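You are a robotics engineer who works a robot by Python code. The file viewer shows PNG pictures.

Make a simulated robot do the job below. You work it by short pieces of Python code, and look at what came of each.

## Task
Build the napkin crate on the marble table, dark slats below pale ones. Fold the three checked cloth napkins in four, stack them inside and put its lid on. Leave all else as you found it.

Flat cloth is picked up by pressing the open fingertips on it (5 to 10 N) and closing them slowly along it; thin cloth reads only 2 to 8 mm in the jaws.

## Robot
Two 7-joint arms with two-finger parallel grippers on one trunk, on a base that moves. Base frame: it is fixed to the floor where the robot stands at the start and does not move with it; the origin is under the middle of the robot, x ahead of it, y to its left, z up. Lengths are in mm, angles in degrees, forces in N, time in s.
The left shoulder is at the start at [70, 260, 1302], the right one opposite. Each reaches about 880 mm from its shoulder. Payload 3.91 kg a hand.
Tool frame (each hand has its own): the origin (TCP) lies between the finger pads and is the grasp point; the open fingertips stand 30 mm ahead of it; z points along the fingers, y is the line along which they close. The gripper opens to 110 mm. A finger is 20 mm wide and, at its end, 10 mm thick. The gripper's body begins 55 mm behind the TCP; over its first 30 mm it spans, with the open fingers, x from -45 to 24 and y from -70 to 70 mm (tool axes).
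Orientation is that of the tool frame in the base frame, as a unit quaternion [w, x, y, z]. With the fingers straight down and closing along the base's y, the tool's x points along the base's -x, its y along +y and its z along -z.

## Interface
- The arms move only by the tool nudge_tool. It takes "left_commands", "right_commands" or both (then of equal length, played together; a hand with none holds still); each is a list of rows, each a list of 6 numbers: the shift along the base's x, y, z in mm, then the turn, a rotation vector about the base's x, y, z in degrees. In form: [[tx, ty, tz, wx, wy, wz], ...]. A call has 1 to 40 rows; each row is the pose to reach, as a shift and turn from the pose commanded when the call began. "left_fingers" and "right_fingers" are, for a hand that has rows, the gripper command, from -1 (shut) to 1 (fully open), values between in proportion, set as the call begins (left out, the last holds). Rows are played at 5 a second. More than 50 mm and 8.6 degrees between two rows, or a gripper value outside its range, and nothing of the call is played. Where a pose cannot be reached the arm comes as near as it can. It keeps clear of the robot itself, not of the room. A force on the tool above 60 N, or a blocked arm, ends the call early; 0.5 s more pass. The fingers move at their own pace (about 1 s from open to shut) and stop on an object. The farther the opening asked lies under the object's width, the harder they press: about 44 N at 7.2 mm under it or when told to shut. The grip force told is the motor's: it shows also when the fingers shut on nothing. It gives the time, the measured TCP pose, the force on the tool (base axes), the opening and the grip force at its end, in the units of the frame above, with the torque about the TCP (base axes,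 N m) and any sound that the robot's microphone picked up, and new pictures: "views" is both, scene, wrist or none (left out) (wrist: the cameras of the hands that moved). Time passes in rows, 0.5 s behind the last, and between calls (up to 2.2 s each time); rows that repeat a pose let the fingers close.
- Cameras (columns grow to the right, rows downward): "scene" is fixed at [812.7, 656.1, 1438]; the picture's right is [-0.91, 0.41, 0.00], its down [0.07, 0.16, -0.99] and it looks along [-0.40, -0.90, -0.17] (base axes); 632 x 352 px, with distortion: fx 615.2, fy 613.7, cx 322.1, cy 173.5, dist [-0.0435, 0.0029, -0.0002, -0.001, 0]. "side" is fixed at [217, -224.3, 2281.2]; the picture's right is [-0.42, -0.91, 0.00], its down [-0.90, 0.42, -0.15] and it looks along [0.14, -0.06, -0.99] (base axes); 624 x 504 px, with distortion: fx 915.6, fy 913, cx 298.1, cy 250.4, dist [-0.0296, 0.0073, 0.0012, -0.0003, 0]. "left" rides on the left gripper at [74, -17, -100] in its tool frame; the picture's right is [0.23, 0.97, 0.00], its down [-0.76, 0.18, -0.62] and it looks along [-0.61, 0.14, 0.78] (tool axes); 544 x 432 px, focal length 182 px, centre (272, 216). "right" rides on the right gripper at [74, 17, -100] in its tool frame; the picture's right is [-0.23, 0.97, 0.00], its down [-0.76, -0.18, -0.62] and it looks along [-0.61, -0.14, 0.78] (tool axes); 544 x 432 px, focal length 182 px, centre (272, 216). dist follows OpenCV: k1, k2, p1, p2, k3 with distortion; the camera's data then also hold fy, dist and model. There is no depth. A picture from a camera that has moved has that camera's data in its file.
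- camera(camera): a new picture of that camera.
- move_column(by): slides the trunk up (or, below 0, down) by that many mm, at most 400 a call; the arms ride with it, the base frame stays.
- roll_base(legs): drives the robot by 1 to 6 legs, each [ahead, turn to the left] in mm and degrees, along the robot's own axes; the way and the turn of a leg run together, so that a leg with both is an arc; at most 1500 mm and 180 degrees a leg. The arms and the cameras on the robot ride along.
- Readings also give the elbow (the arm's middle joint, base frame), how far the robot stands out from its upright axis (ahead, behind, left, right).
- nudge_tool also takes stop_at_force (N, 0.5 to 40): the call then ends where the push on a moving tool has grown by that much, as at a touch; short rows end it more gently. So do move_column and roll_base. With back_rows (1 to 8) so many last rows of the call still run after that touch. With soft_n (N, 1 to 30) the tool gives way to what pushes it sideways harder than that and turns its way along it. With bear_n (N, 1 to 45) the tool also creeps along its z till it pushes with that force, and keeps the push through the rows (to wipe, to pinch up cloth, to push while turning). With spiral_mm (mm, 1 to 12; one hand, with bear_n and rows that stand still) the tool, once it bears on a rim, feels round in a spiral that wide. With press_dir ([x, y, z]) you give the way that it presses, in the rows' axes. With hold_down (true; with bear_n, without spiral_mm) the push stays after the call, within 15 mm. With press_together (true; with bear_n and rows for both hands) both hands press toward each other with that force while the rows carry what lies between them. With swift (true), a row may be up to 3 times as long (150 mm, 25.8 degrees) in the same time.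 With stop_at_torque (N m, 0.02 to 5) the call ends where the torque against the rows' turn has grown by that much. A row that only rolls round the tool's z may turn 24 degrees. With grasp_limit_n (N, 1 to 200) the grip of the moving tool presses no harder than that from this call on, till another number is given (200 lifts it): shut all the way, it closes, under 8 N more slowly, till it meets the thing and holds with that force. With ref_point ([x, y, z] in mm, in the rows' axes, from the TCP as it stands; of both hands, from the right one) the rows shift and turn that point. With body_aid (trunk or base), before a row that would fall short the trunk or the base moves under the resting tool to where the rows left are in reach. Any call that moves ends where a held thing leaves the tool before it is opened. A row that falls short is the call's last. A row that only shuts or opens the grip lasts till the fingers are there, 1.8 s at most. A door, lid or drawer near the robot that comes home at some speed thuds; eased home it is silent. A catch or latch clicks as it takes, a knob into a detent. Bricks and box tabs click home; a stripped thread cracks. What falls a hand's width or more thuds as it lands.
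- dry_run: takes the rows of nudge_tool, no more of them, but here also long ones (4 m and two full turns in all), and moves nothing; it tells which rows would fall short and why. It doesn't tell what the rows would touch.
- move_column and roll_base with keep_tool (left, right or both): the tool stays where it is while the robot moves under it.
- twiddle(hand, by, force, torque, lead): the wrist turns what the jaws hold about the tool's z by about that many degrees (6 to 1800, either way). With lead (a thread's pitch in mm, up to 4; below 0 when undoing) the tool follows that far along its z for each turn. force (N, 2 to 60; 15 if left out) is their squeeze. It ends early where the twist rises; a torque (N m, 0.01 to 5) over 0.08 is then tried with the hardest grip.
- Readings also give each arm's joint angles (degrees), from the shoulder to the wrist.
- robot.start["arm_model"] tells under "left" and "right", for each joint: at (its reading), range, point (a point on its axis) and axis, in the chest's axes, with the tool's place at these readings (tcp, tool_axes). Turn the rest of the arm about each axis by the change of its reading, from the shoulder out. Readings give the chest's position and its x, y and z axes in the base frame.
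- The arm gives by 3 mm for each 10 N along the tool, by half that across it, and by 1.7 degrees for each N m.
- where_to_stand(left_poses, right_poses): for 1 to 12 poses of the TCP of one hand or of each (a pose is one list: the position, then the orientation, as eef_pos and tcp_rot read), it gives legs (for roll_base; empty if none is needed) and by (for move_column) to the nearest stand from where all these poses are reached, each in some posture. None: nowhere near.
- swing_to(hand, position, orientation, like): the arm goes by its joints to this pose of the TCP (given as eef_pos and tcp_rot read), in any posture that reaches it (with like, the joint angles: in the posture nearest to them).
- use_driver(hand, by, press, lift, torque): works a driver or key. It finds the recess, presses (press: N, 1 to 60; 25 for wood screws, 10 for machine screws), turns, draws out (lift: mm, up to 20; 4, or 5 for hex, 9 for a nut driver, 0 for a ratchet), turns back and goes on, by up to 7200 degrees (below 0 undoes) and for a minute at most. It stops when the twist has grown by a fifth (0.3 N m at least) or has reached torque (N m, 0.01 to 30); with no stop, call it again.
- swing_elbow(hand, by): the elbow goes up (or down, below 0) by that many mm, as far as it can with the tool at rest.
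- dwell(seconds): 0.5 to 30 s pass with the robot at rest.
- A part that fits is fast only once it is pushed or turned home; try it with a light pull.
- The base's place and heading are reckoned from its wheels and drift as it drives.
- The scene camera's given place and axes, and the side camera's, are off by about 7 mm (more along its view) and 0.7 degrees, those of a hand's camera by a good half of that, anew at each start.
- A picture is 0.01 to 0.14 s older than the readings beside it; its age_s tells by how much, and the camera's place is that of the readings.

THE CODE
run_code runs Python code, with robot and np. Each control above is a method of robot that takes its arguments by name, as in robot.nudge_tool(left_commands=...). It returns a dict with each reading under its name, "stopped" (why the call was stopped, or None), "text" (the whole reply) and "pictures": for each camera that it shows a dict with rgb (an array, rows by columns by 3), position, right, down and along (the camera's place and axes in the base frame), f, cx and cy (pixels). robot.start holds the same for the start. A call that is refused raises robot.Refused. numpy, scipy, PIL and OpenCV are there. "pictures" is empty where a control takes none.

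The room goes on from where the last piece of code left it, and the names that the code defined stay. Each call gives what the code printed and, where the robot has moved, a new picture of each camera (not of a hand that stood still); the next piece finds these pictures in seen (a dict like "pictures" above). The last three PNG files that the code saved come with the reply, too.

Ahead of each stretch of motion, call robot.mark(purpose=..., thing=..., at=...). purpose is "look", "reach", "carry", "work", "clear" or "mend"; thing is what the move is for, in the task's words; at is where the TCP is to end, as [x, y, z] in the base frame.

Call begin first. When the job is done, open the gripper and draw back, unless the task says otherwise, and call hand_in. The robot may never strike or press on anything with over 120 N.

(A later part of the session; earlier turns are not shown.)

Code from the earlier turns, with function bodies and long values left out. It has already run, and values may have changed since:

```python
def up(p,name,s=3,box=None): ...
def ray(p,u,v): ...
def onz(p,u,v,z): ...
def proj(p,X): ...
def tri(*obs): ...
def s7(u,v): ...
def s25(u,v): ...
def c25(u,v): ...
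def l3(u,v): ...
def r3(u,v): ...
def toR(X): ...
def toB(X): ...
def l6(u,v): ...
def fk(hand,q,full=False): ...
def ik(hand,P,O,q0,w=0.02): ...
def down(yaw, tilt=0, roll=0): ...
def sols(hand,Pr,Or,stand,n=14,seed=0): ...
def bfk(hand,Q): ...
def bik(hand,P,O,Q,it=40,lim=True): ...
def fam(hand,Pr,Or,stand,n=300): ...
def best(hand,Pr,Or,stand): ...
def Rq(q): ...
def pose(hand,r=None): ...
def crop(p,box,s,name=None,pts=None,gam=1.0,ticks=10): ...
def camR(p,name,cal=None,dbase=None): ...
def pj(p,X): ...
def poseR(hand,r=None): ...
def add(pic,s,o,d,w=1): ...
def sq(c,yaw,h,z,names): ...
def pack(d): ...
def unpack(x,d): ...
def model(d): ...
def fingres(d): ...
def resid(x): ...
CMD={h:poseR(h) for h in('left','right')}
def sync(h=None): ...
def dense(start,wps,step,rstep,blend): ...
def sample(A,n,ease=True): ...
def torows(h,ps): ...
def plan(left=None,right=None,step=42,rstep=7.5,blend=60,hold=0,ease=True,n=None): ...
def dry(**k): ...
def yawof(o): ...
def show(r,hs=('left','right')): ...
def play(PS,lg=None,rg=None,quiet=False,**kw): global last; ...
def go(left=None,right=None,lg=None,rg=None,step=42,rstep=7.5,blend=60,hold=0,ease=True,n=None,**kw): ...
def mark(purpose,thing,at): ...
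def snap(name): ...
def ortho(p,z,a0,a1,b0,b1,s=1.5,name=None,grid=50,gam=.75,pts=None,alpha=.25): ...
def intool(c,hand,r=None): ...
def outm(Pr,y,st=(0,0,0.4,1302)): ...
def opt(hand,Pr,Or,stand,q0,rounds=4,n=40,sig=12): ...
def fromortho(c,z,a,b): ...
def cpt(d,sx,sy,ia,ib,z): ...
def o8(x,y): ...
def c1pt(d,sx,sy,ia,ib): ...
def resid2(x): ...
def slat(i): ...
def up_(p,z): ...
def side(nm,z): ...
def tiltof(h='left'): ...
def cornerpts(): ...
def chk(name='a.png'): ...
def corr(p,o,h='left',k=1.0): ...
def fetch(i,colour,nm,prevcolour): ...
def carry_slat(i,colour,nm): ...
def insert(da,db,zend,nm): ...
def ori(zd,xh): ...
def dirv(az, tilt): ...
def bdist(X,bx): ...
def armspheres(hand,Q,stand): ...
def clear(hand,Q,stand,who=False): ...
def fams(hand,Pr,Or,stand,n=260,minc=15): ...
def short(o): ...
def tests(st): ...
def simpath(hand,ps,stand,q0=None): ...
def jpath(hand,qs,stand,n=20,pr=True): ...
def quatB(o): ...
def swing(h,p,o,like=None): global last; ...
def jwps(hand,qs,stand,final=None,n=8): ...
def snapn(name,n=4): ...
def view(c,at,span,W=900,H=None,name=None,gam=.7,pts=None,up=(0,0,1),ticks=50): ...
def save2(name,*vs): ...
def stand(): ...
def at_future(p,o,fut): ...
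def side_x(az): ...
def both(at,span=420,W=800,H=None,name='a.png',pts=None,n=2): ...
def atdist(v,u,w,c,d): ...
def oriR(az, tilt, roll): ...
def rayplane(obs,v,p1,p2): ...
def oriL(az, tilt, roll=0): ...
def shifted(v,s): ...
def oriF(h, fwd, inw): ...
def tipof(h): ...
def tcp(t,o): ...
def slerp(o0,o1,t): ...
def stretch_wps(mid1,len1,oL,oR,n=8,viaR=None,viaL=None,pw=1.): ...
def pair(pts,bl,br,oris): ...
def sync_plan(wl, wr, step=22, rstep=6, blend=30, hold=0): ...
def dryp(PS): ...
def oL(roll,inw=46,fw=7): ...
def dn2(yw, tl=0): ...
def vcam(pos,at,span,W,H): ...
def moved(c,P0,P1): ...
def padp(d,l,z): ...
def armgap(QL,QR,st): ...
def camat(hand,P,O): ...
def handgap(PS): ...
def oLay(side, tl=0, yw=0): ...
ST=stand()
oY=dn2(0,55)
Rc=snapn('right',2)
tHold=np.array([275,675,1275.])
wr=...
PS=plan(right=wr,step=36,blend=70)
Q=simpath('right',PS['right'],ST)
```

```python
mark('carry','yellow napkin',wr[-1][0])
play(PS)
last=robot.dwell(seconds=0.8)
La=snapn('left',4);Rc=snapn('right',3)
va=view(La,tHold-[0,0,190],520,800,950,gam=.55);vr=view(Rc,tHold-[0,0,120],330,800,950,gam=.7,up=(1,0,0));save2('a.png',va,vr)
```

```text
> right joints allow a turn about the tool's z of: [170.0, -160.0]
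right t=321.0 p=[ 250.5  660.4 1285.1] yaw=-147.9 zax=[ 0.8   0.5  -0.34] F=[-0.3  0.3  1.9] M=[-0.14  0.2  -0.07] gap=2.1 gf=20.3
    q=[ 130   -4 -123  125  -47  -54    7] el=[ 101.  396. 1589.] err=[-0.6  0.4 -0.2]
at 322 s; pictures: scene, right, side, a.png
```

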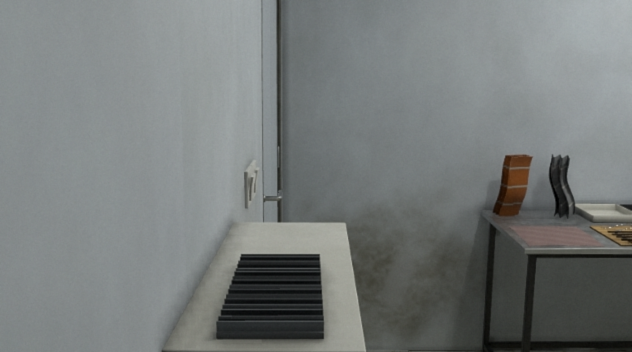

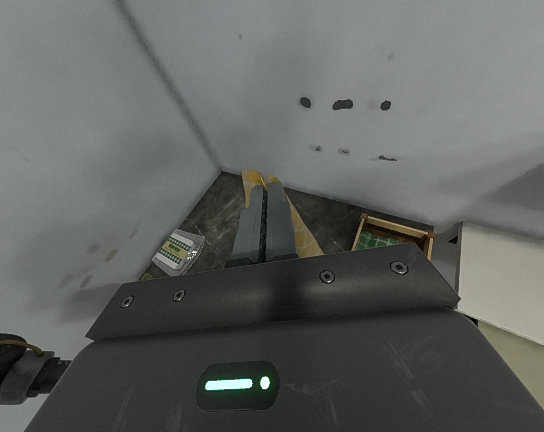

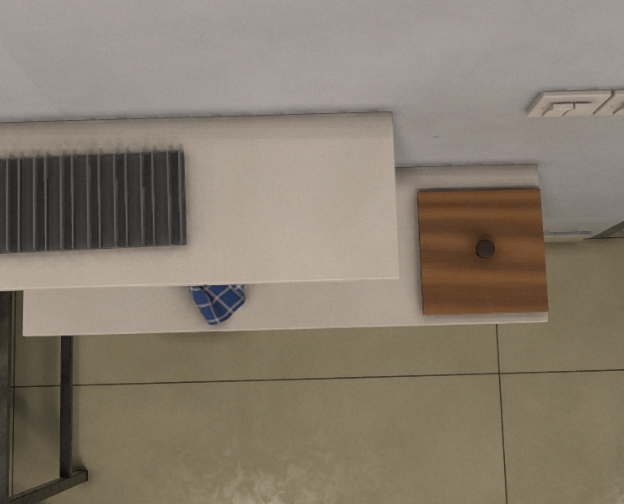

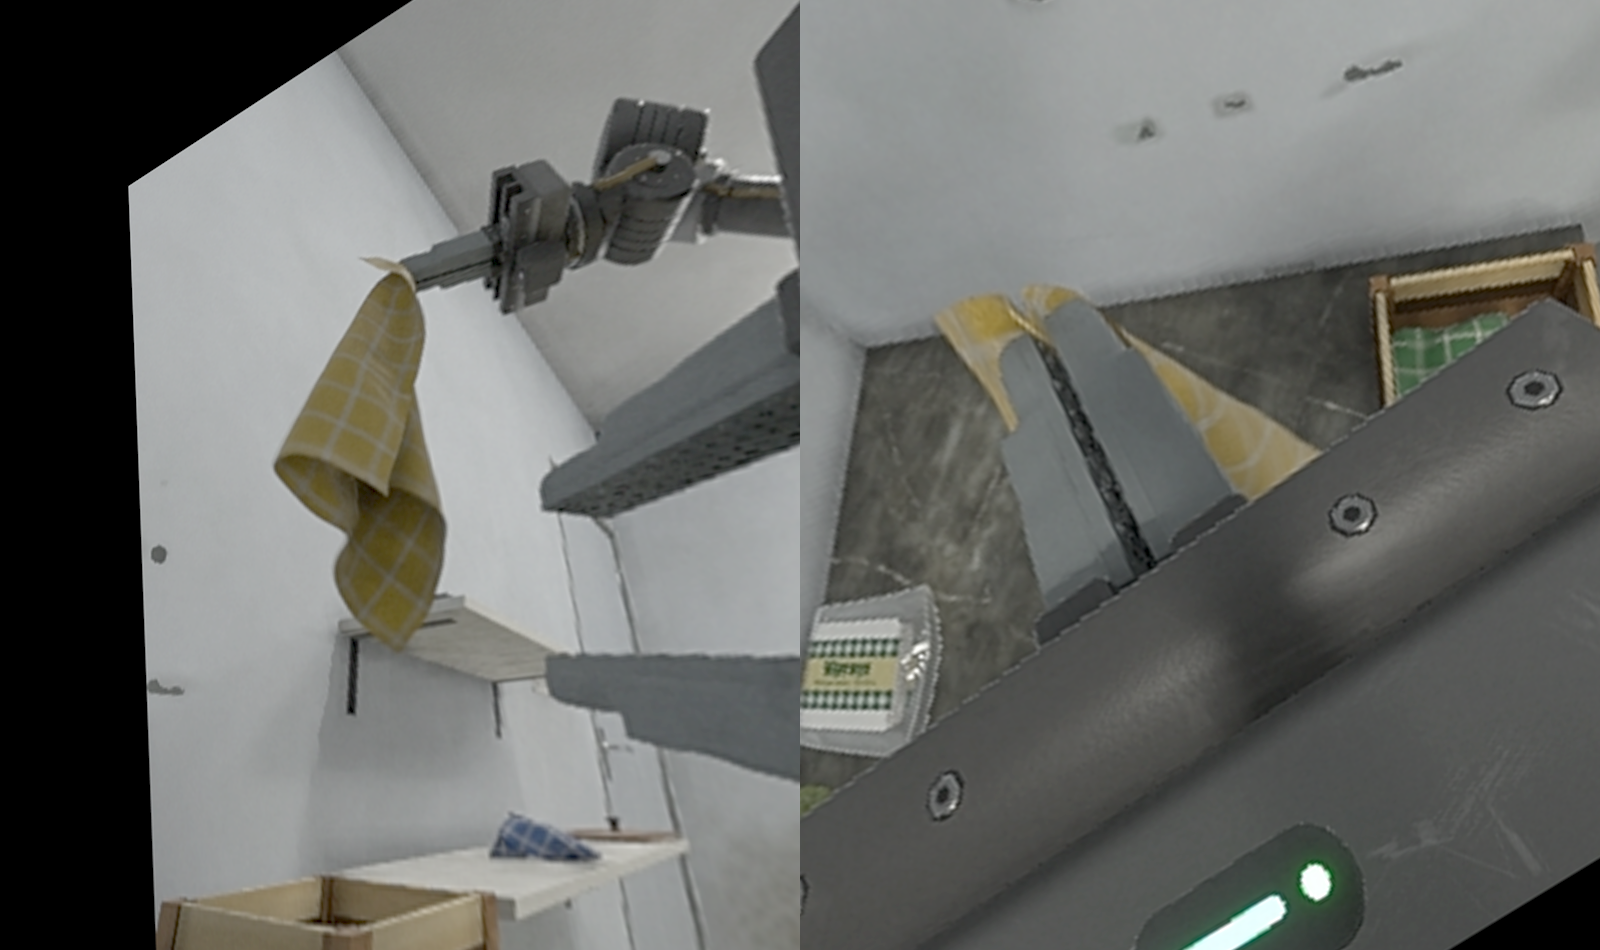

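```python
La=snapn('left',12)
va=view(La,tHold-[0,0,170],330,800,1100,gam=.6);vb=view(La,tHold-[0,0,30],150,900,1100,gam=.7);save2('a.png',va,vb);print(La['position'])
```

```text
[101.97 914.86 910.53]
at 325 s; pictures: a.png
```

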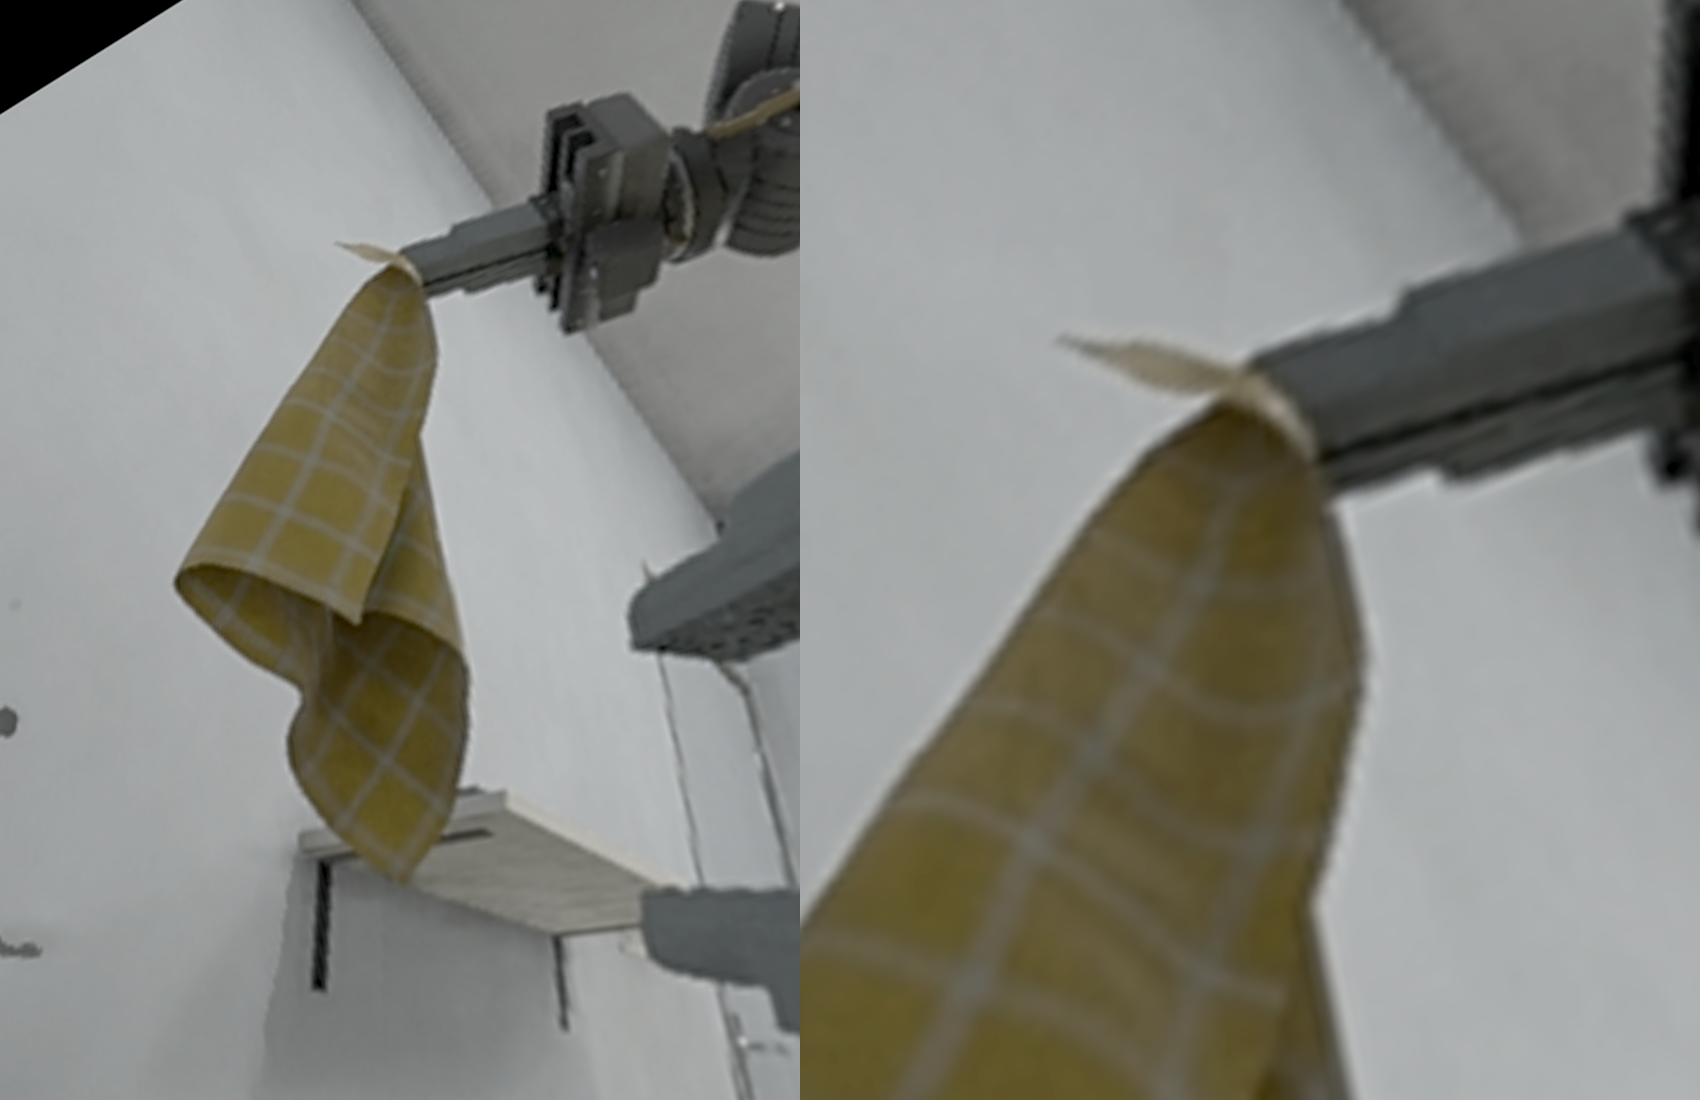

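```python
for b_,z_ in [(690,985),(760,985),(690,1090),(760,1090),(760,1150)]:
    print(b_,z_,'R',[short(fams('right',*tcp([265,b_,z_+295],dn2(az,70)),ST,n=100)) for az in (32,10,-10)])
    for tl in (120,135,150):
        print('    L',tl,[short(fams('left',*tcp([265,b_,z_],oriL(az,tl,0)),ST,n=100)) for az in (20,0,-20)])
```

```text
690 985 R ['DN16(q7 -155) IN16(q7 9)', 'DN1(q7 -104) IN2(q7 -110)', '--']
    L 120 ['--', 'OUT7(q7 -58) DN22(q7 -69)', 'OUT24(q7 -53) DN34(q7 -61)']
    L 135 ['--', '--', '--']
    L 150 ['--', '--', '--']
760 985 R ['DN14(q7 -136) IN16(q7 -155)', 'DN3(q7 -90) IN5(q7 -112)', '--']
    L 120 ['--', 'OUT12(q7 -58) DN29(q7 -70)', 'OUT19(q7 -44) DN40(q7 -59)']
    L 135 ['--', '--', '--']
    L 150 ['--', '--', '--']
690 1090 R ['DN5(q7 -166) IN22(q7 5)', 'IN7(q7 34)', '--']
    L 120 ['--', 'OUT19(q7 -82) DN28(q7 -88)', 'OUT32(q7 -68) DN42(q7 -72)']
    L 135 ['--', 'OUT11(q7 -67) DN24(q7 -75)', 'OUT27(q7 -59) DN34(q7 -64)']
    L 150 ['DN4(q7 157)', '--', 'DN21(q7 -60)']
760 1090 R ['DN4(q7 -157) IN13(q7 7)', 'DN0(q7 -112) IN0(q7 -121)', '--']
    L 120 ['OUT2(q7 -87) DN22(q7 -93)', 'OUT12(q7 -75) DN35(q7 -84)', 'OUT29(q7 -61) DN43(q7 -66)']
    L 135 ['DN3(q7 -72)', 'OUT11(q7 -63) DN31(q7 -73)', 'OUT16(q7 -48) DN40(q7 -60)']
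    L 150 ['--', '--', 'DN28(q7 -46)']
760 1150 R ['DN0(q7 -165) IN17(q7 2)', 'IN2(q7 17)', '--']
    L 120 ['OUT3(q7 -99) DN23(q7 -104)', 'OUT15(q7 -85) DN33(q7 -89)', 'OUT29(q7 -65) DN32(q7 -67)']
    L 135 ['OUT4(q7 -85) DN22(q7 -95)', 'OUT11(q7 -73) DN34(q7 -82)', 'OUT27(q7 -59) DN44(q7 -65)']
    L 150 ['DN6(q7 -71)', 'OUT1(q7 -55) DN28(q7 -69)', 'OUT9(q7 -40) DN35(q7 -55)']
at 325 s; pictures: none, as the robot has not moved
```

```python
PR0=CMD['right'];vA=dict(va)
o_,d_=ray(va,402,885);s_=((tHold-o_)[:2]@d_[:2])/(d_[:2]@d_[:2]);X0=o_+s_*d_;print(X0.round())
tH2=np.array([265,720,1385.]);PR1=tcp(tH2,dn2(20,70))
X1=PR1[1]@PR0[1].T@(X0-PR0[0])+PR1[0];print(X1.round())
def oriN(az,tilt,n,xh):  # finger direction; closing axis as near to n as can be; camera toward xh
    z=dirv(az,tilt);y=np.array(n,float)-z*(z@n);y/=np.linalg.norm(y);x=np.cross(y,z)
    if x@np.array(xh)<0: x,y=-x,-y
    return np.stack([x,y,z],1)
oC=oriN(-3,132,dirv(110,90),[0,0,-1])
preL=tcp(X1-75*oC[:,2],oC)
PS=plan(left=[preL],right=[PR1],step=30)
ok=dryp(PS);QQ={h:simpath(h,PS[h],ST) for h in PS}
for h in PS: print(QQ[h][::4].round().astype(int),QQ[h][-1].round(),clear(h,QQ[h][:,:7],ST,True))
```

```text
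[274. 675. 973.]
[ 264.  720. 1083.]
11 rows: every row is in reach
[[ 16  45 -90  94  59  27 -42   0]
 [ 11  30 -78  84  68  36 -16   0]
 [  7  13 -65  76  73  41   8   0]] [  7.   8. -61.  75.  74.  41.  13.   0.] {'table': 56, 'self': 53}
[[ 132   -5 -122  125  -48  -53   10    0]
 [ 139  -10 -118  121  -56  -42   21    0]
 [ 145  -13 -113  115  -61  -31   24    0]] [ 147.  -14. -112.  113.  -61.  -28.   25.    0.] {}
at 325 s; pictures: scene, side
```

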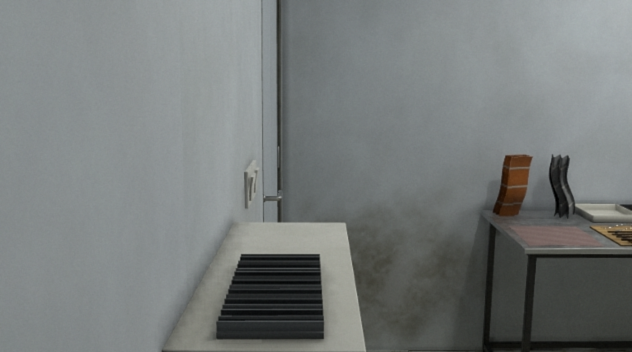

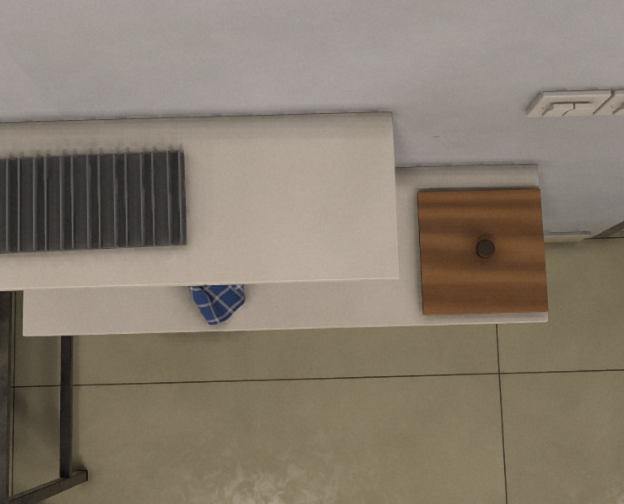

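```python
mark('reach','yellow napkin',preL[0])
play(PS,lg=36)
last=robot.dwell(seconds=0.6)
Lb=snapn('left',6)
vA2=moved(vA,PR0,PR1)
vb=view(Lb,X1+[0,0,40],260,1000,1000,gam=.6,up=(-1,0,0),pts=[X1]);va_=view(La,X0+[0,0,40],170,800,1000,gam=.6);save2('a.png',vb,va_);print(Lb['position'])
```

```text
> left joints allow a turn about the tool's z of: [190.0, -200.0]
  > right joints allow a turn about the tool's z of: [150.0, -40.0]
left t=327.4 p=[ 186.4  723.7 1013.2] yaw=7.6 zax=[ 0.74 -0.04  0.67] F=[-0.5  1.1 -0.3] M=[ 0.09 -0.   -0.13] gap=36.8 gf=0.0
    q=[  5   8 -58  76  69  43  11] el=[-162.  876.  983.] err=[-0.  -0.1  0.1]
right t=327.4 p=[ 238.7  710.5 1395.8] yaw=-160.0 zax=[ 0.88  0.32 -0.34] F=[-0.   0.1  1.5] M=[-0.07  0.19 -0.02] gap=2.1 gf=20.1
    q=[ 146  -14 -112  112  -62  -28   24] el=[  12.  456. 1653.] err=[0.2 0.1 0.5]
[167.14 726.18 894.64]
at 328 s; pictures: scene, right, left, side, a.png
```

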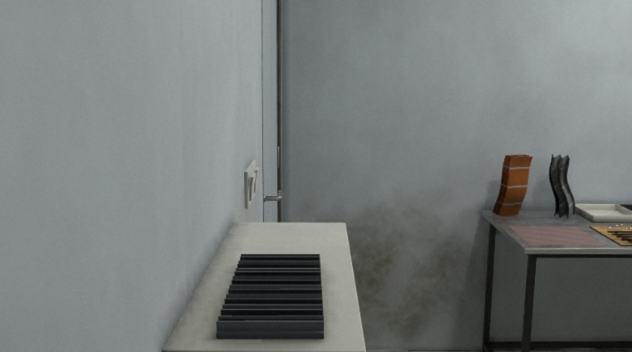

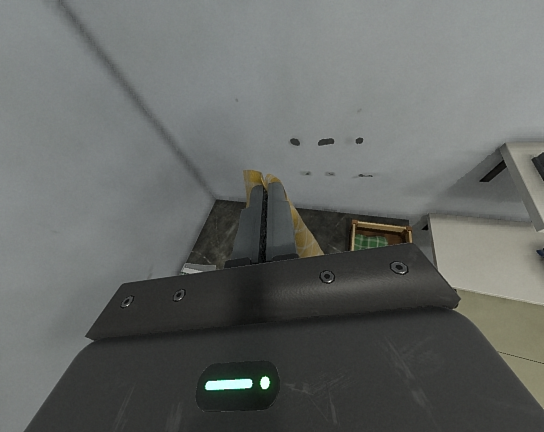

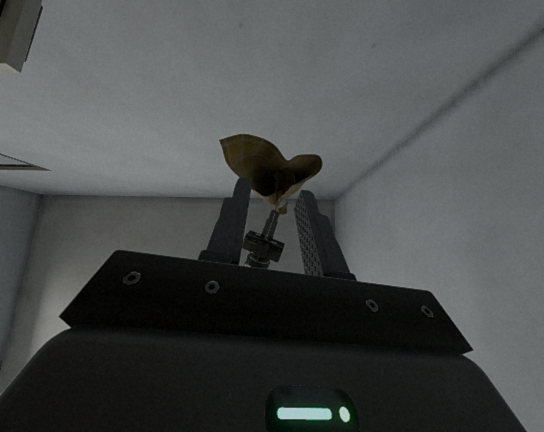

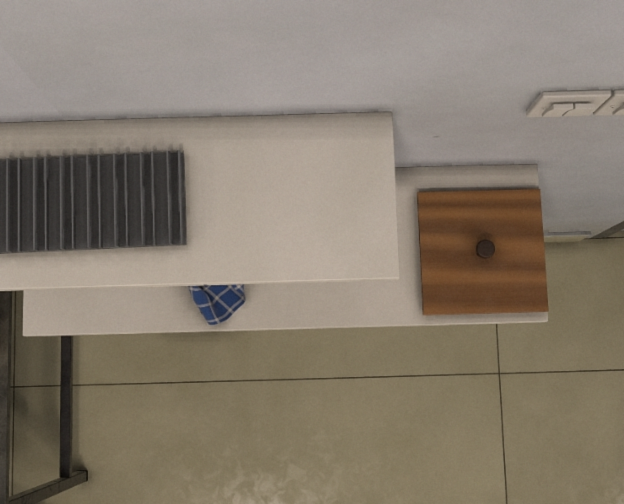

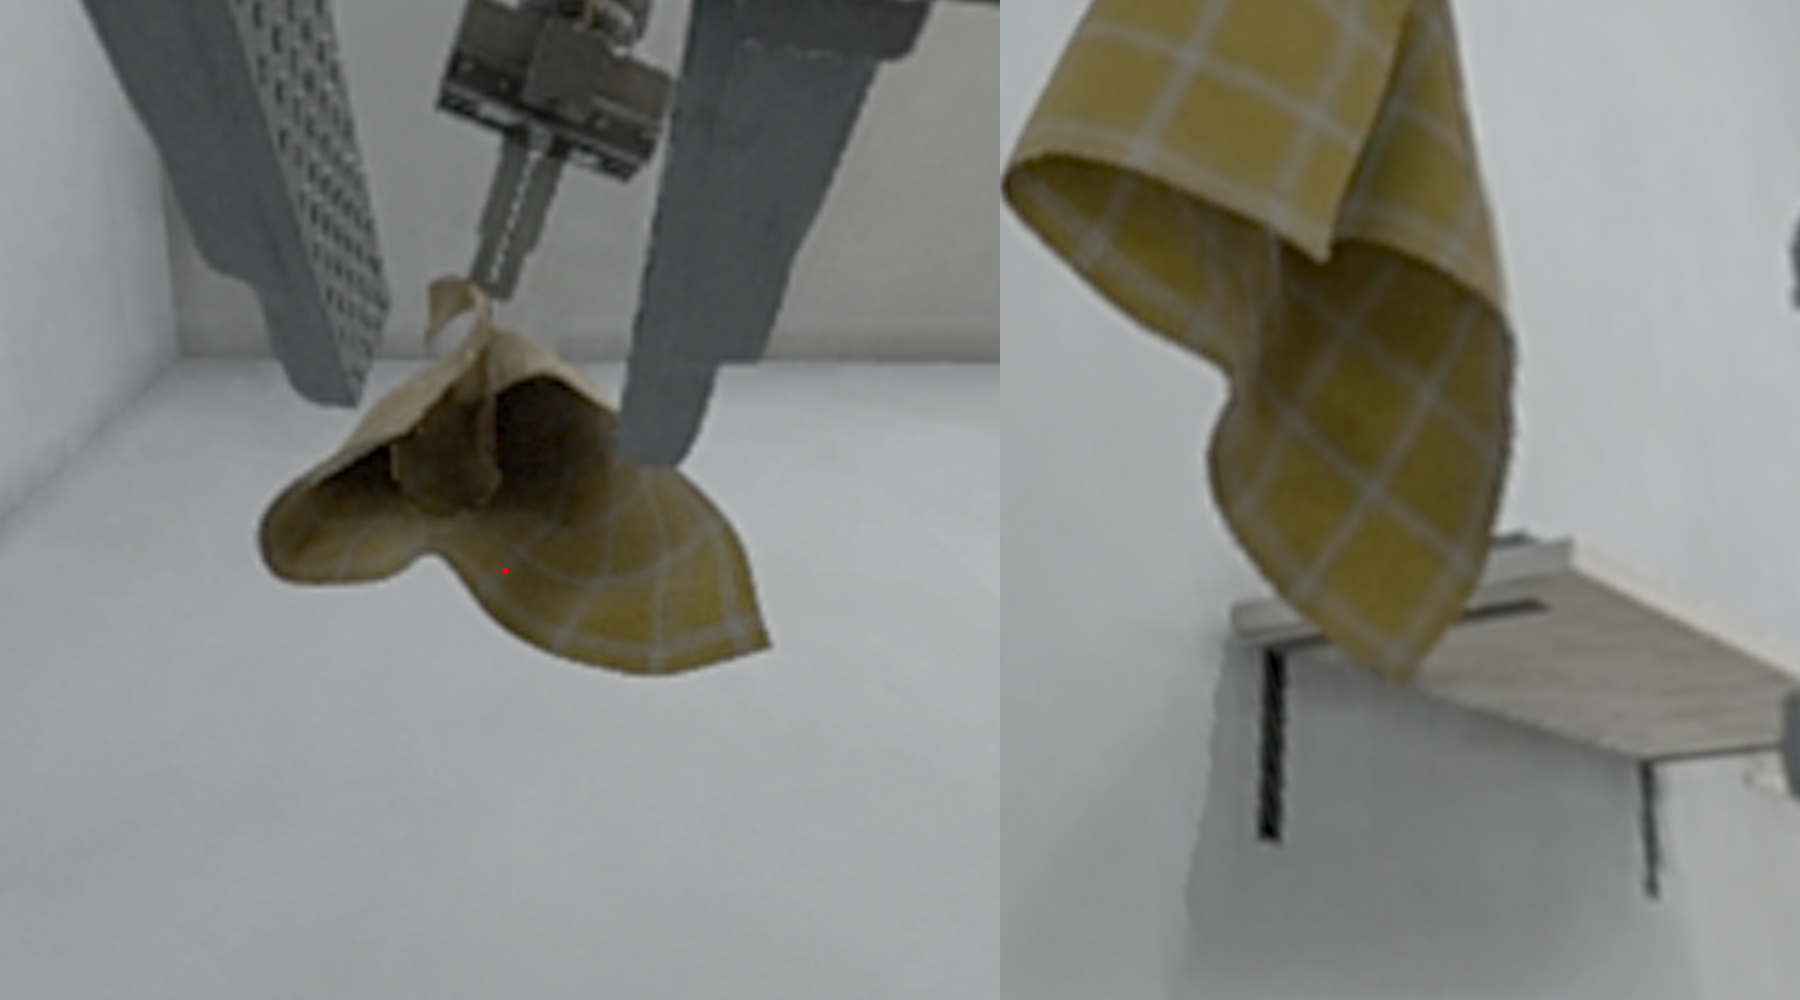

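```python
vA3=moved(va_,PR0,PR1)
P_={}
for nm,a_,b_ in [('tip',(772,647),(405,688)),('x11',(738,630),(397,655)),('far1',(655,650),(300,587)),('far2',(565,635),(240,515)),('in',(655,565),(372,490)),('near1',(718,535),(472,560))]:
    P_[nm],e=tri((vb,*a_),(vA3,*b_));print(nm,P_[nm],e)
A_=np.array([P_[k] for k in ('tip','x11','far1','in','near1')]);n_=np.linalg.svd(A_-A_.mean(0))[2][2];dg=P_['in']-P_['tip'];print(n_.round(2),dg,np.linalg.norm(dg))
```

```text
tip [ 293.3  652.5 1098. ] [0.8, 0.8]
x11 [ 292.5  659.2 1105. ] [0.8, 0.8]
far1 [ 309.6  677.  1120.7] [0.7, 0.7]
far2 [ 312.7  701.1 1133. ] [1.5, 1.5]
in [ 293.5  673.4 1144.4] [1.1, 1.1]
near1 [ 273.6  660.5 1126.4] [2.9, 2.9]
[ 0.44 -0.82  0.37] [ 0.2 20.9 46.4] 50.89017586921869
at 328 s; pictures: none, as the robot has not moved
```

```python
oC=oriN(-2,135,n_,[0,0,-1]);print(oC.round(2))
for k in P_: print(k,(oC.T@(P_[k]-P_['tip'])).round())
sgy=np.sign(oC[:,1]@(P_['far1']-P_['tip']))
tC=P_['tip']+oC@np.array([-8.5,10*sgy,22]);print(tC)
print(fams('left',*tcp(tC,oC),ST,n=150))
wl=[tcp(tC-oC[:,2]*52,oC),tcp(tC,oC)]
PS=plan(left=wl,step=22,blend=25);ok=dryp(PS);Q=simpath('left',PS['left'],ST);print(Q[::2].round().astype(int),clear('left',Q[:,:7],ST,True))
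```

```text
[[ 0.71 -0.02  0.71]
 [ 0.06  1.   -0.02]
 [-0.7   0.06  0.71]]
tip [0. 0. 0.]
x11 [-5.  7.  4.]
far1 [-3. 25. 27.]
far2 [-8. 50. 37.]
in [-31.  24.  32.]
near1 [-33.  10.   6.]
[ 302.61  661.46 1120.12]
{'OUT': (17, array([ 20,   1, -60,  72,  66,  34,  15]), array([ -68,  833, 1008]), 22), 'DN': (22, array([ 18,   0, -56,  74,  61,  36,  12]), array([ -78,  829, 1004]), 18)}
9 rows: every row is in reach
[[  6   7 -58  76  69  43  11   0]
 [  9   4 -57  74  67  42  13   0]
 [ 12   0 -56  72  65  42  15   0]
 [ 16   0 -56  73  63  38  14   0]
 [ 18   0 -56  74  62  36  13   0]] {'self': 14}
at 328 s; pictures: scene, side
```

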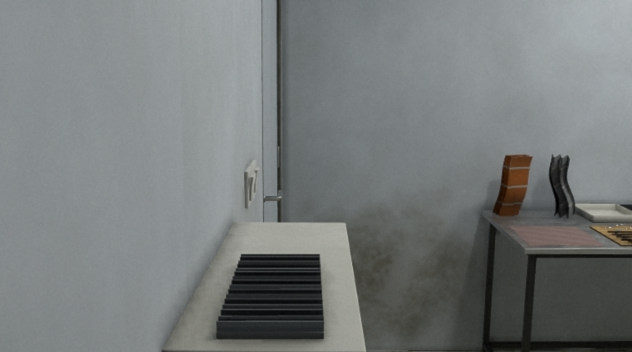

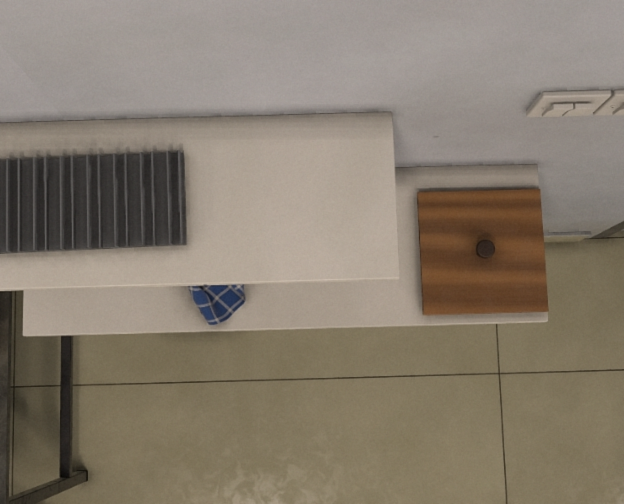

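```python
mark('reach','yellow napkin',wl[-1][0])
play(PS,lg=42)
Lc=snapn('left',4)
vb=view(Lc,P_['tip']+[0,0,10],130,900,900,gam=.55,up=(-1,0,0),pts=[P_['tip'],P_['far1'],P_['near1']],name='a.png')
```

```text
> left joints allow a turn about the tool's z of: [190.0, -140.0]
left t=330.4 p=[ 281.5  662.  1099.1] yaw=1.3 zax=[ 0.71 -0.03  0.7 ] F=[-0.9  0.9 -0.7] M=[ 0.07 -0.   -0.1 ] gap=41.6 gf=0.0
    q=[ 18   0 -56  74  60  36  12] el=[ -79.  828. 1003.] err=[ 0.1 -0.2  0.2]
at 330 s; pictures: scene, left, side, a.png
```

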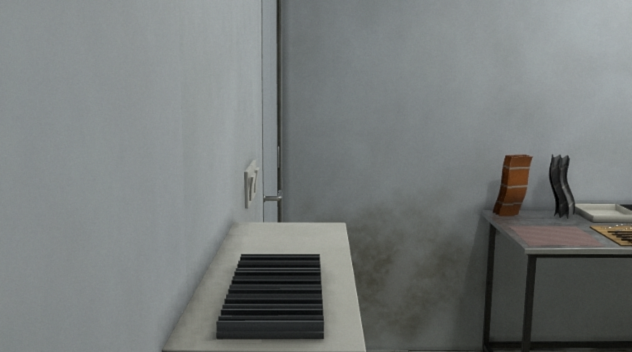

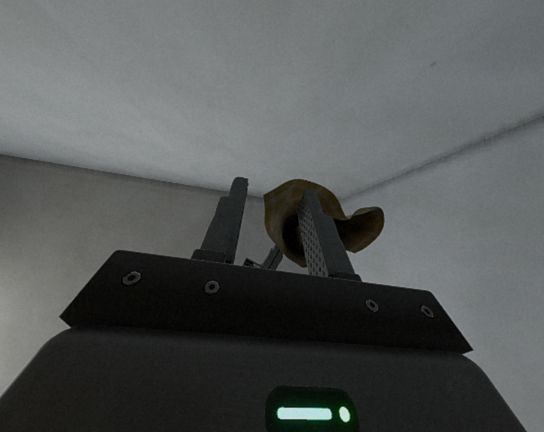

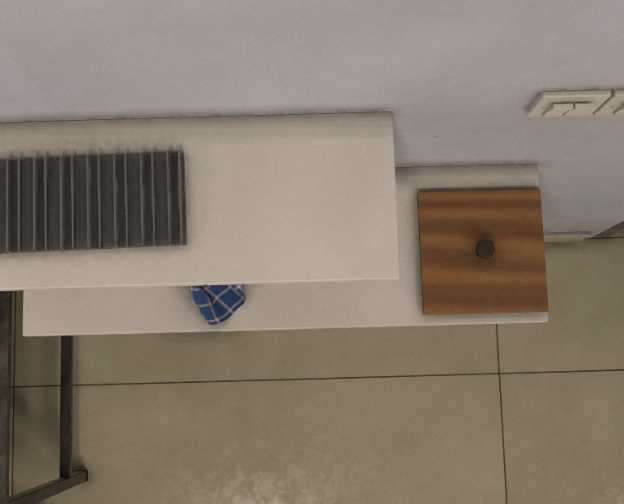

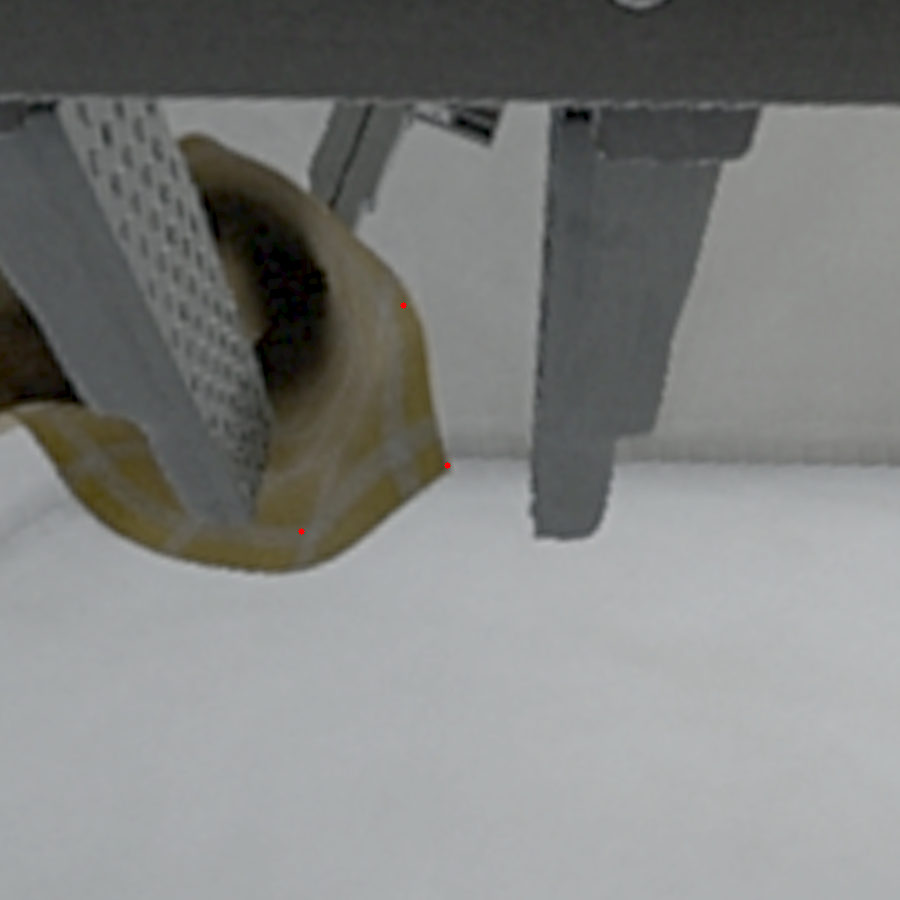

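```python
PLs=[tcp(tC+oC@np.array([0,y_*sgy,z_]),oC) for y_,z_ in [(2,0),(5,1),(8,3),(9,4),(9,4)]]
play({'left':PLs},lg=0,grasp_limit_n=40)
Lc=snapn('left',4)
vb=view(Lc,tipof('left'),110,900,900,gam=.55,up=(-1,0,0),name='a.png')
```

```text
> left joints allow a turn about the tool's z of: [190.0, -160.0]
left t=331.6 p=[ 284.   670.7 1102.5] yaw=1.2 zax=[ 0.71 -0.03  0.71] F=[-0.7  1.  -0.9] M=[ 0.09 -0.03 -0.12] gap=1.8 gf=44.1
    q=[ 18   1 -55  76  60  35  12] el=[ -78.  837. 1003.] err=[-0.1 -0.4  0.2]
at 332 s; pictures: scene, left, side, a.png
```

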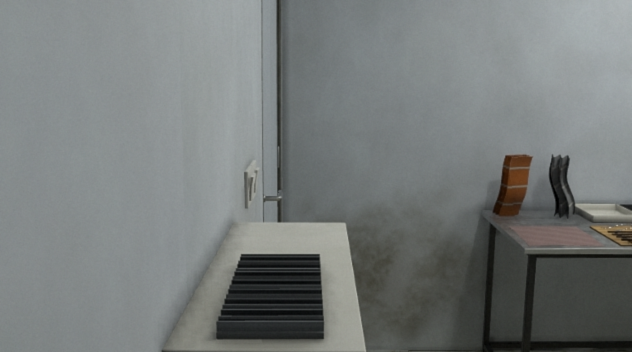

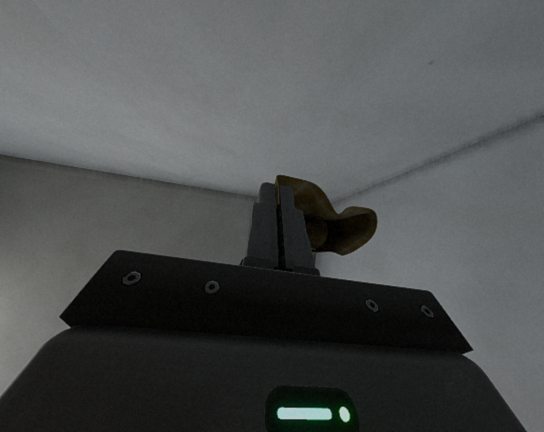

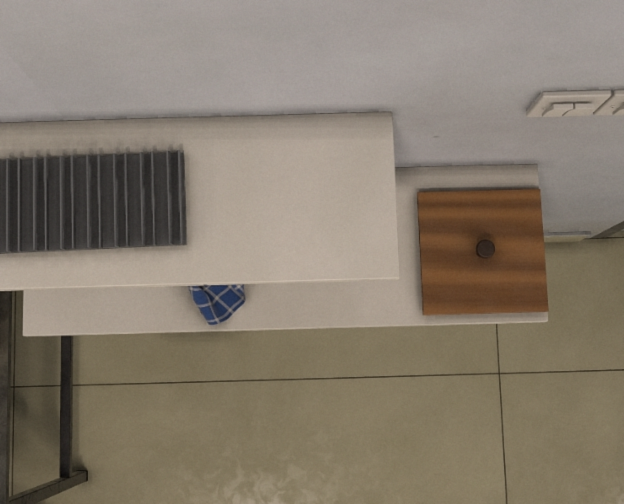

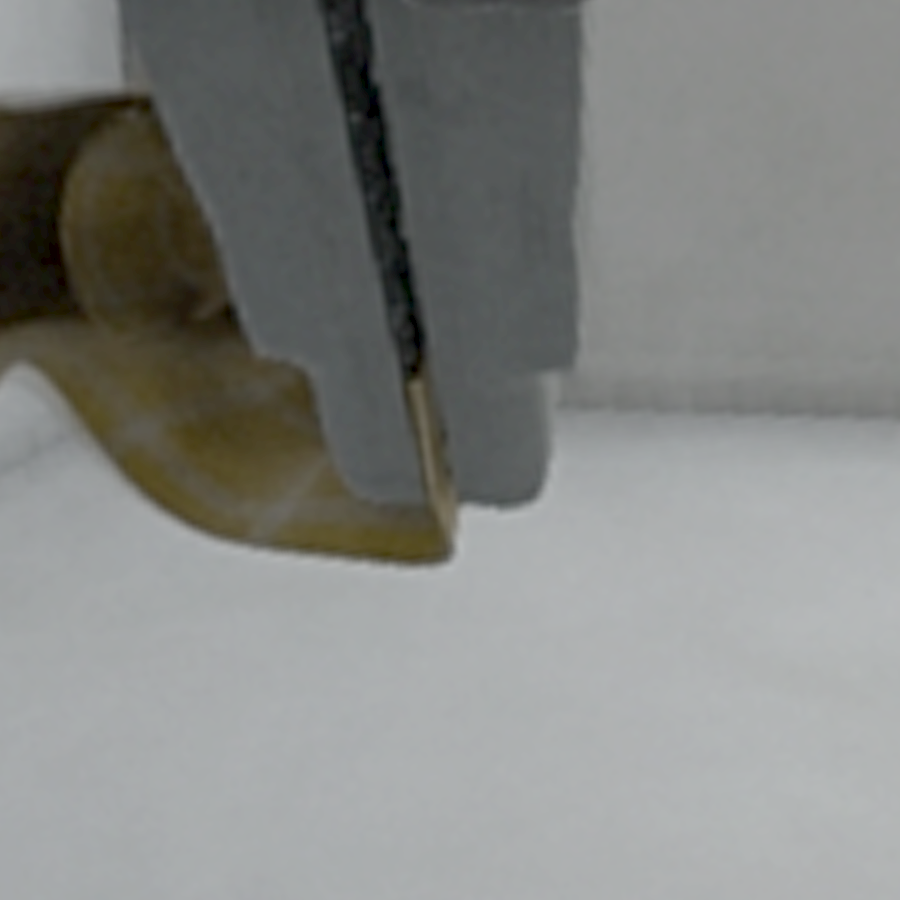

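```python
for tp,az,tl,ro in [([255,640,1225],-30,55,180),([255,640,1225],-30,62,165),([265,620,1225],-30,62,165),([265,600,1225],-30,62,165),([265,690,1200],-25,80,150)]:
    print(tp,az,tl,ro,fams('left',*tcp(tp,oriL(az,tl,ro)),ST,n=150))
for tp,az,tl,ro in [([300,480,1190],35,72,-45),([300,480,1190],45,72,-20),([200,430,1010],45,100,20),([230,600,1030],25,125,90),([230,600,1030],50,125,90)]:
    print(tp,az,tl,ro,fams('right',*tcp(tp,oriR(az,tl,ro)),ST,n=150))
```

```text
[255, 640, 1225] -30 55 180 {'OUT': (10, array([ 134,   10, -136,  134,  -25,  -43, -105]), array([  75,  903, 1602]), 169), 'DN': (2, array([  44,    6,  -48,  134,   47, -112,   76]), array([  67,  878, 1102]), 108)}
[255, 640, 1225] -30 62 165 {'OUT': (7, array([ 129,   12, -135,  136,  -23,  -55, -124]), array([  92,  916, 1577]), 170), 'DN': (7, array([  28,   -8,  -29,  136,   25, -104,   56]), array([  -9,  791, 1043]), 26)}
[265, 620, 1225] -30 62 165 {'OUT': (10, array([ 130,    7, -135,  133,  -23,  -54, -121]), array([  93,  888, 1582]), 164), 'DN': (10, array([  28,  -10,  -30,  133,   21, -101,   59]), array([  -9,  776, 1046]), 21)}
[265, 600, 1225] -30 62 165 {'OUT': (12, array([  56,   11,  -72,  131,   70, -100,   64]), array([ 104,  904, 1154]), 142), 'DN': (12, array([  45,    6,  -57,  131,   51, -100,   64]), array([  67,  872, 1100]), 105)}
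[265, 690, 1200] -25 80 150 {'OUT': (6, array([ 37,  34, -63, 138,  24, -64,  91]), array([  -7, 1047, 1106]), 140), 'DN': (6, array([ 27,  28, -43, 138,  -1, -64,  99]), array([ -40, 1014, 1062]), 146)}
[300, 480, 1190] 35 72 -45 {'DN': (11, array([ 53,  49, -58, 133, -28, -49, -48]), array([  43,   72, 1210]), 199), 'IN': (11, array([  86,   51, -107,  133,    4,  -49,  -48]), array([  75,   62, 1330]), 199)}
[300, 480, 1190] 45 72 -20 {'DN': (15, array([ 33,  32, -15, 128, -64, -33, -30]), array([  18,  145, 1103]), 167), 'IN': (15, array([ 55,  53, -60, 129, -26, -32, -27]), array([  32,   53, 1230]), 167)}
[200, 430, 1010] 45 100 20 {'DN': (37, array([-14,  16,   4, 107, -39,  18, -55]), array([-245,  223,  999]), 103), 'IN': (37, array([ 20,  51, -83, 106,  45,  17, -29]), array([ -91,   59, 1114]), 168)}
[230, 600, 1030] 25 125 90 {'DN': (28, array([  7,   6, -59,  79,  46,  38,  19]), array([-127,  320,  985]), 43), 'IN': (29, array([  8,   6, -61,  78,  49,  37,  21]), array([-122,  318,  986]), 44)}
[230, 600, 1030] 50 125 90 {'DN': (38, array([ 13,  16, -58,  80,  26,  45,  30]), array([ -90,  257, 1001]), 83), 'IN': (39, array([ 17,  17, -68,  78,  39,  43,  38]), array([ -69,  252, 1008]), 83)}
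at 332 s; pictures: none, as the robot has not moved
```

```python
oL1=oriL(-18,95,125);tL1=np.array([305,690,1195.])
oR1=oriR(42,72,-25);tR1=np.array([310,470,1185.])
wl=[tcp([305,695,1160],oriL(-10,115,108)),tcp(tL1,oL1)]
wr=[tcp([305,560,1335],oriR(32,70,-60)),tcp(tR1,oR1)]
PS=sync_plan(wl,wr,step=34,rstep=7.5,blend=40)
ok=dryp(PS);QQ={h:simpath(h,PS[h],ST) for h in PS}
for h in PS: print(QQ[h][::3].round().astype(int),QQ[h][-1].round(),clear(h,QQ[h][:,:7],ST,True))
tipd=lambda PS:[int(np.linalg.norm(l[0]+30*l[1][:,2]-r[0]-30*r[1][:,2])) for l,r in zip(PS['left'],PS['right'])]
print(tipd(PS));print(handgap(PS))
tL2=np.array([295,610,1228.]);oL2=oriL(-28,66,162)
wl2=[tcp(tL2,oL2)];wr2=[tcp([265,405,1100],oriR(45,85,-5)),tcp([200,420,1005],oriR(45,102,25))]
sv=dict(CMD);CMD.update({h:PS[h][-1] for h in PS});PS2=plan(left=wl2,right=wr2,step=36,blend=50);CMD.update(sv)
for h in PS:
    Q=simpath(h,PS2[h],ST,QQ[h][-1,:7]);print(Q[::3].round().astype(int),Q[-1].round(),clear(h,Q[:,:7],ST,True))
print(handgap(PS2));dryp({h:PS[h]+PS2[h] for h in PS})
```

```text
12 rows: every row is in reach
[[ 17   3 -56  80  58  31  12   0]
 [ 16  11 -57  99  50  11  17   0]
 [ 16  17 -55 114  44 -10  26   0]
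 [ 20  19 -52 124  38 -32  36   0]] [ 22.  21. -52. 126.  35. -39.  42.   0.] {'self': 30}
[[ 145  -11 -113  116  -61  -31   26    0]
 [ 136   10 -117  128  -49  -43   21    0]
 [ 120   34 -116  132  -28  -47   -3    0]
 [  97   51 -113  130   -1  -40  -26    0]] [  91.   54. -114.  128.    6.  -34.  -30.    0.] {}
[256, 237, 224, 216, 216, 215, 203, 196, 197, 205, 214, 220]
[222, 203, 189, 182, 182, 181, 169, 162, 162, 170, 179, 185]
[[ 23  20 -52 127  36 -43  43   0]
 [ 27  13 -50 130  36 -63  48   0]
 [ 25  -5 -34 130  26 -81  49   0]
 [ 30  -9 -33 128  28 -92  53   0]] [ 30.  -9. -33. 128.  28. -92.  53.   0.] {'self': 24}
[[  86   56 -114  128   12  -31  -33    0]
 [  65   62 -115  122   38   -9  -39    0]
 [  48   55 -115  111   56    6  -28    0]
 [  37   48 -113  101   67   15  -16    0]] [  37.   48. -113.  101.   67.   15.  -16.    0.] {}
[191, 204, 218, 229, 233, 239, 250, 262, 270, 275]
22 rows: every row is in reach
at 333 s; pictures: scene, side
```

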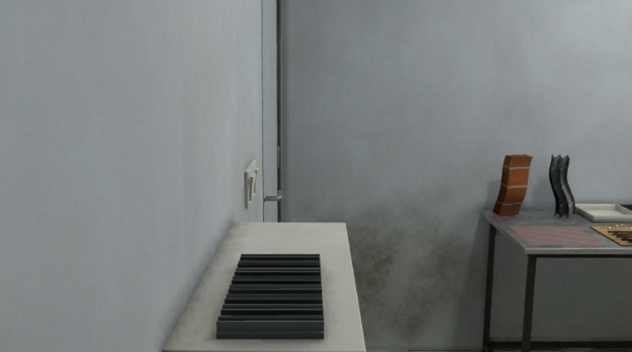

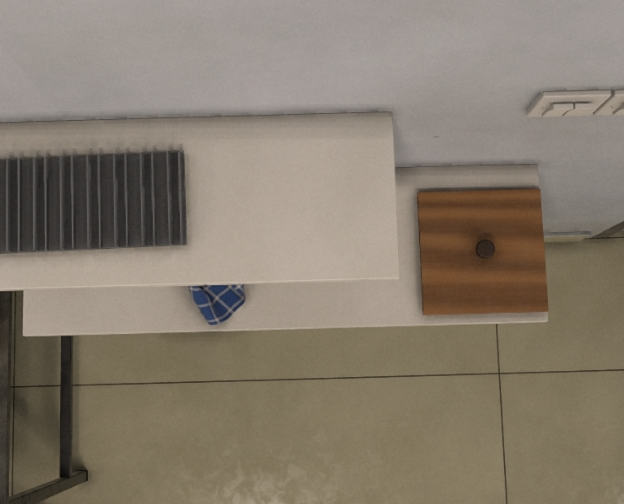

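```python
wl=[tcp([305,695,1160],oriL(-10,115,108)),tcp(tL1,oL1),tcp([300,655,1212],oriL(-23,80,143))]
wr=[tcp([305,560,1335],oriR(32,70,-60)),tcp([310,475,1200],oR1),tcp([295,480,1090],oriR(45,78,-10))]
PS=sync_plan(wl,wr,step=34,rstep=7.5,blend=40)
print(tipd(PS),handgap(PS))
if dryp(PS):
    mark('work','yellow napkin',wl[-1][0])
    play(PS)
    wr2=[tcp([255,425,1055],oriR(45,88,0)),tcp([195,420,1000],oriR(45,102,25))]
    PS2=plan(left=wl2,right=wr2,step=30,blend=40,hold=3)
    mark('clear','yellow napkin',wr2[-1][0])
    play(PS2,rg=36)
    last=robot.dwell(seconds=0.8)
    Ra=snapn('right',6);Lc=snapn('left',3)
    va=view(Ra,tL2-[0,0,170],400,850,1000,gam=.7);vl=view(Lc,tL2-[0,0,140],350,850,1000,gam=.6);save2('a.png',va,vl)
```

```text
[256, 237, 224, 216, 216, 215, 203, 197, 198, 206, 210, 204, 204, 209, 213] [222, 203, 190, 182, 182, 181, 169, 163, 164, 172, 175, 169, 169, 174, 177]
15 rows: every row is in reach
  > left joints allow a turn about the tool's z of: [250.0, -90.0]
  > right joints allow a turn about the tool's z of: [210.0, -130.0]
left t=336.0 p=[ 272.5  666.2 1217.1] yaw=-10.4 zax=[ 0.91 -0.39 -0.17] F=[-0.5  1.1 -1.2] M=[-0.04 -0.16 -0.16] gap=1.8 gf=43.8
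    q=[ 36  23 -55 131  21 -67  78] el=[  11.  980. 1080.] err=[-0.3 -0.3 -0.1]
right t=336.0 p=[ 273.7  459.  1096.2] yaw=175.5 zax=[ 0.69  0.69 -0.21] F=[0.2 0.8 2.5] M=[-0.25  0.23 -0.05] gap=2.1 gf=20.1
    q=[  69   51 -114  120   30  -23  -38] el=[  56.   62. 1255.] err=[-0.5 -0.3 -0. ]
  > left hand out of reach, approached as far as the arm can: row 3 (row 3: the arm can't take that pose from this posture; short by 6.0 mm and 3.0 degrees)
  > left joints allow a turn about the tool's z of: [310.0, -70.0]
  > right joints allow a turn about the tool's z of: [210.0, -130.0]
left t=337.3 p=[ 272.6  654.  1223.5] yaw=-2.9 zax=[ 0.89 -0.39 -0.24] F=[-0.2  1.  -0.8] M=[-0.03 -0.12 -0.15] gap=1.8 gf=44.3
    q=[ 49  27 -58 131 -13 -73 125] el=[  60. 1008. 1145.] err=[  1.8  31.2 -16.7]
right t=337.3 p=[ 236.5  408.8 1058.4] yaw=143.8 zax=[ 0.7   0.71 -0.05] F=[0.2 0.8 2.8] M=[-0.26  0.27 -0.07] gap=36.0 gf=0.0
    q=[  56   56 -115  116   46   -6  -39] el=[   6.   40. 1215.] err=[62.2  9.5 64.6]
at 339 s; pictures: scene, right, left, side, a.png
```

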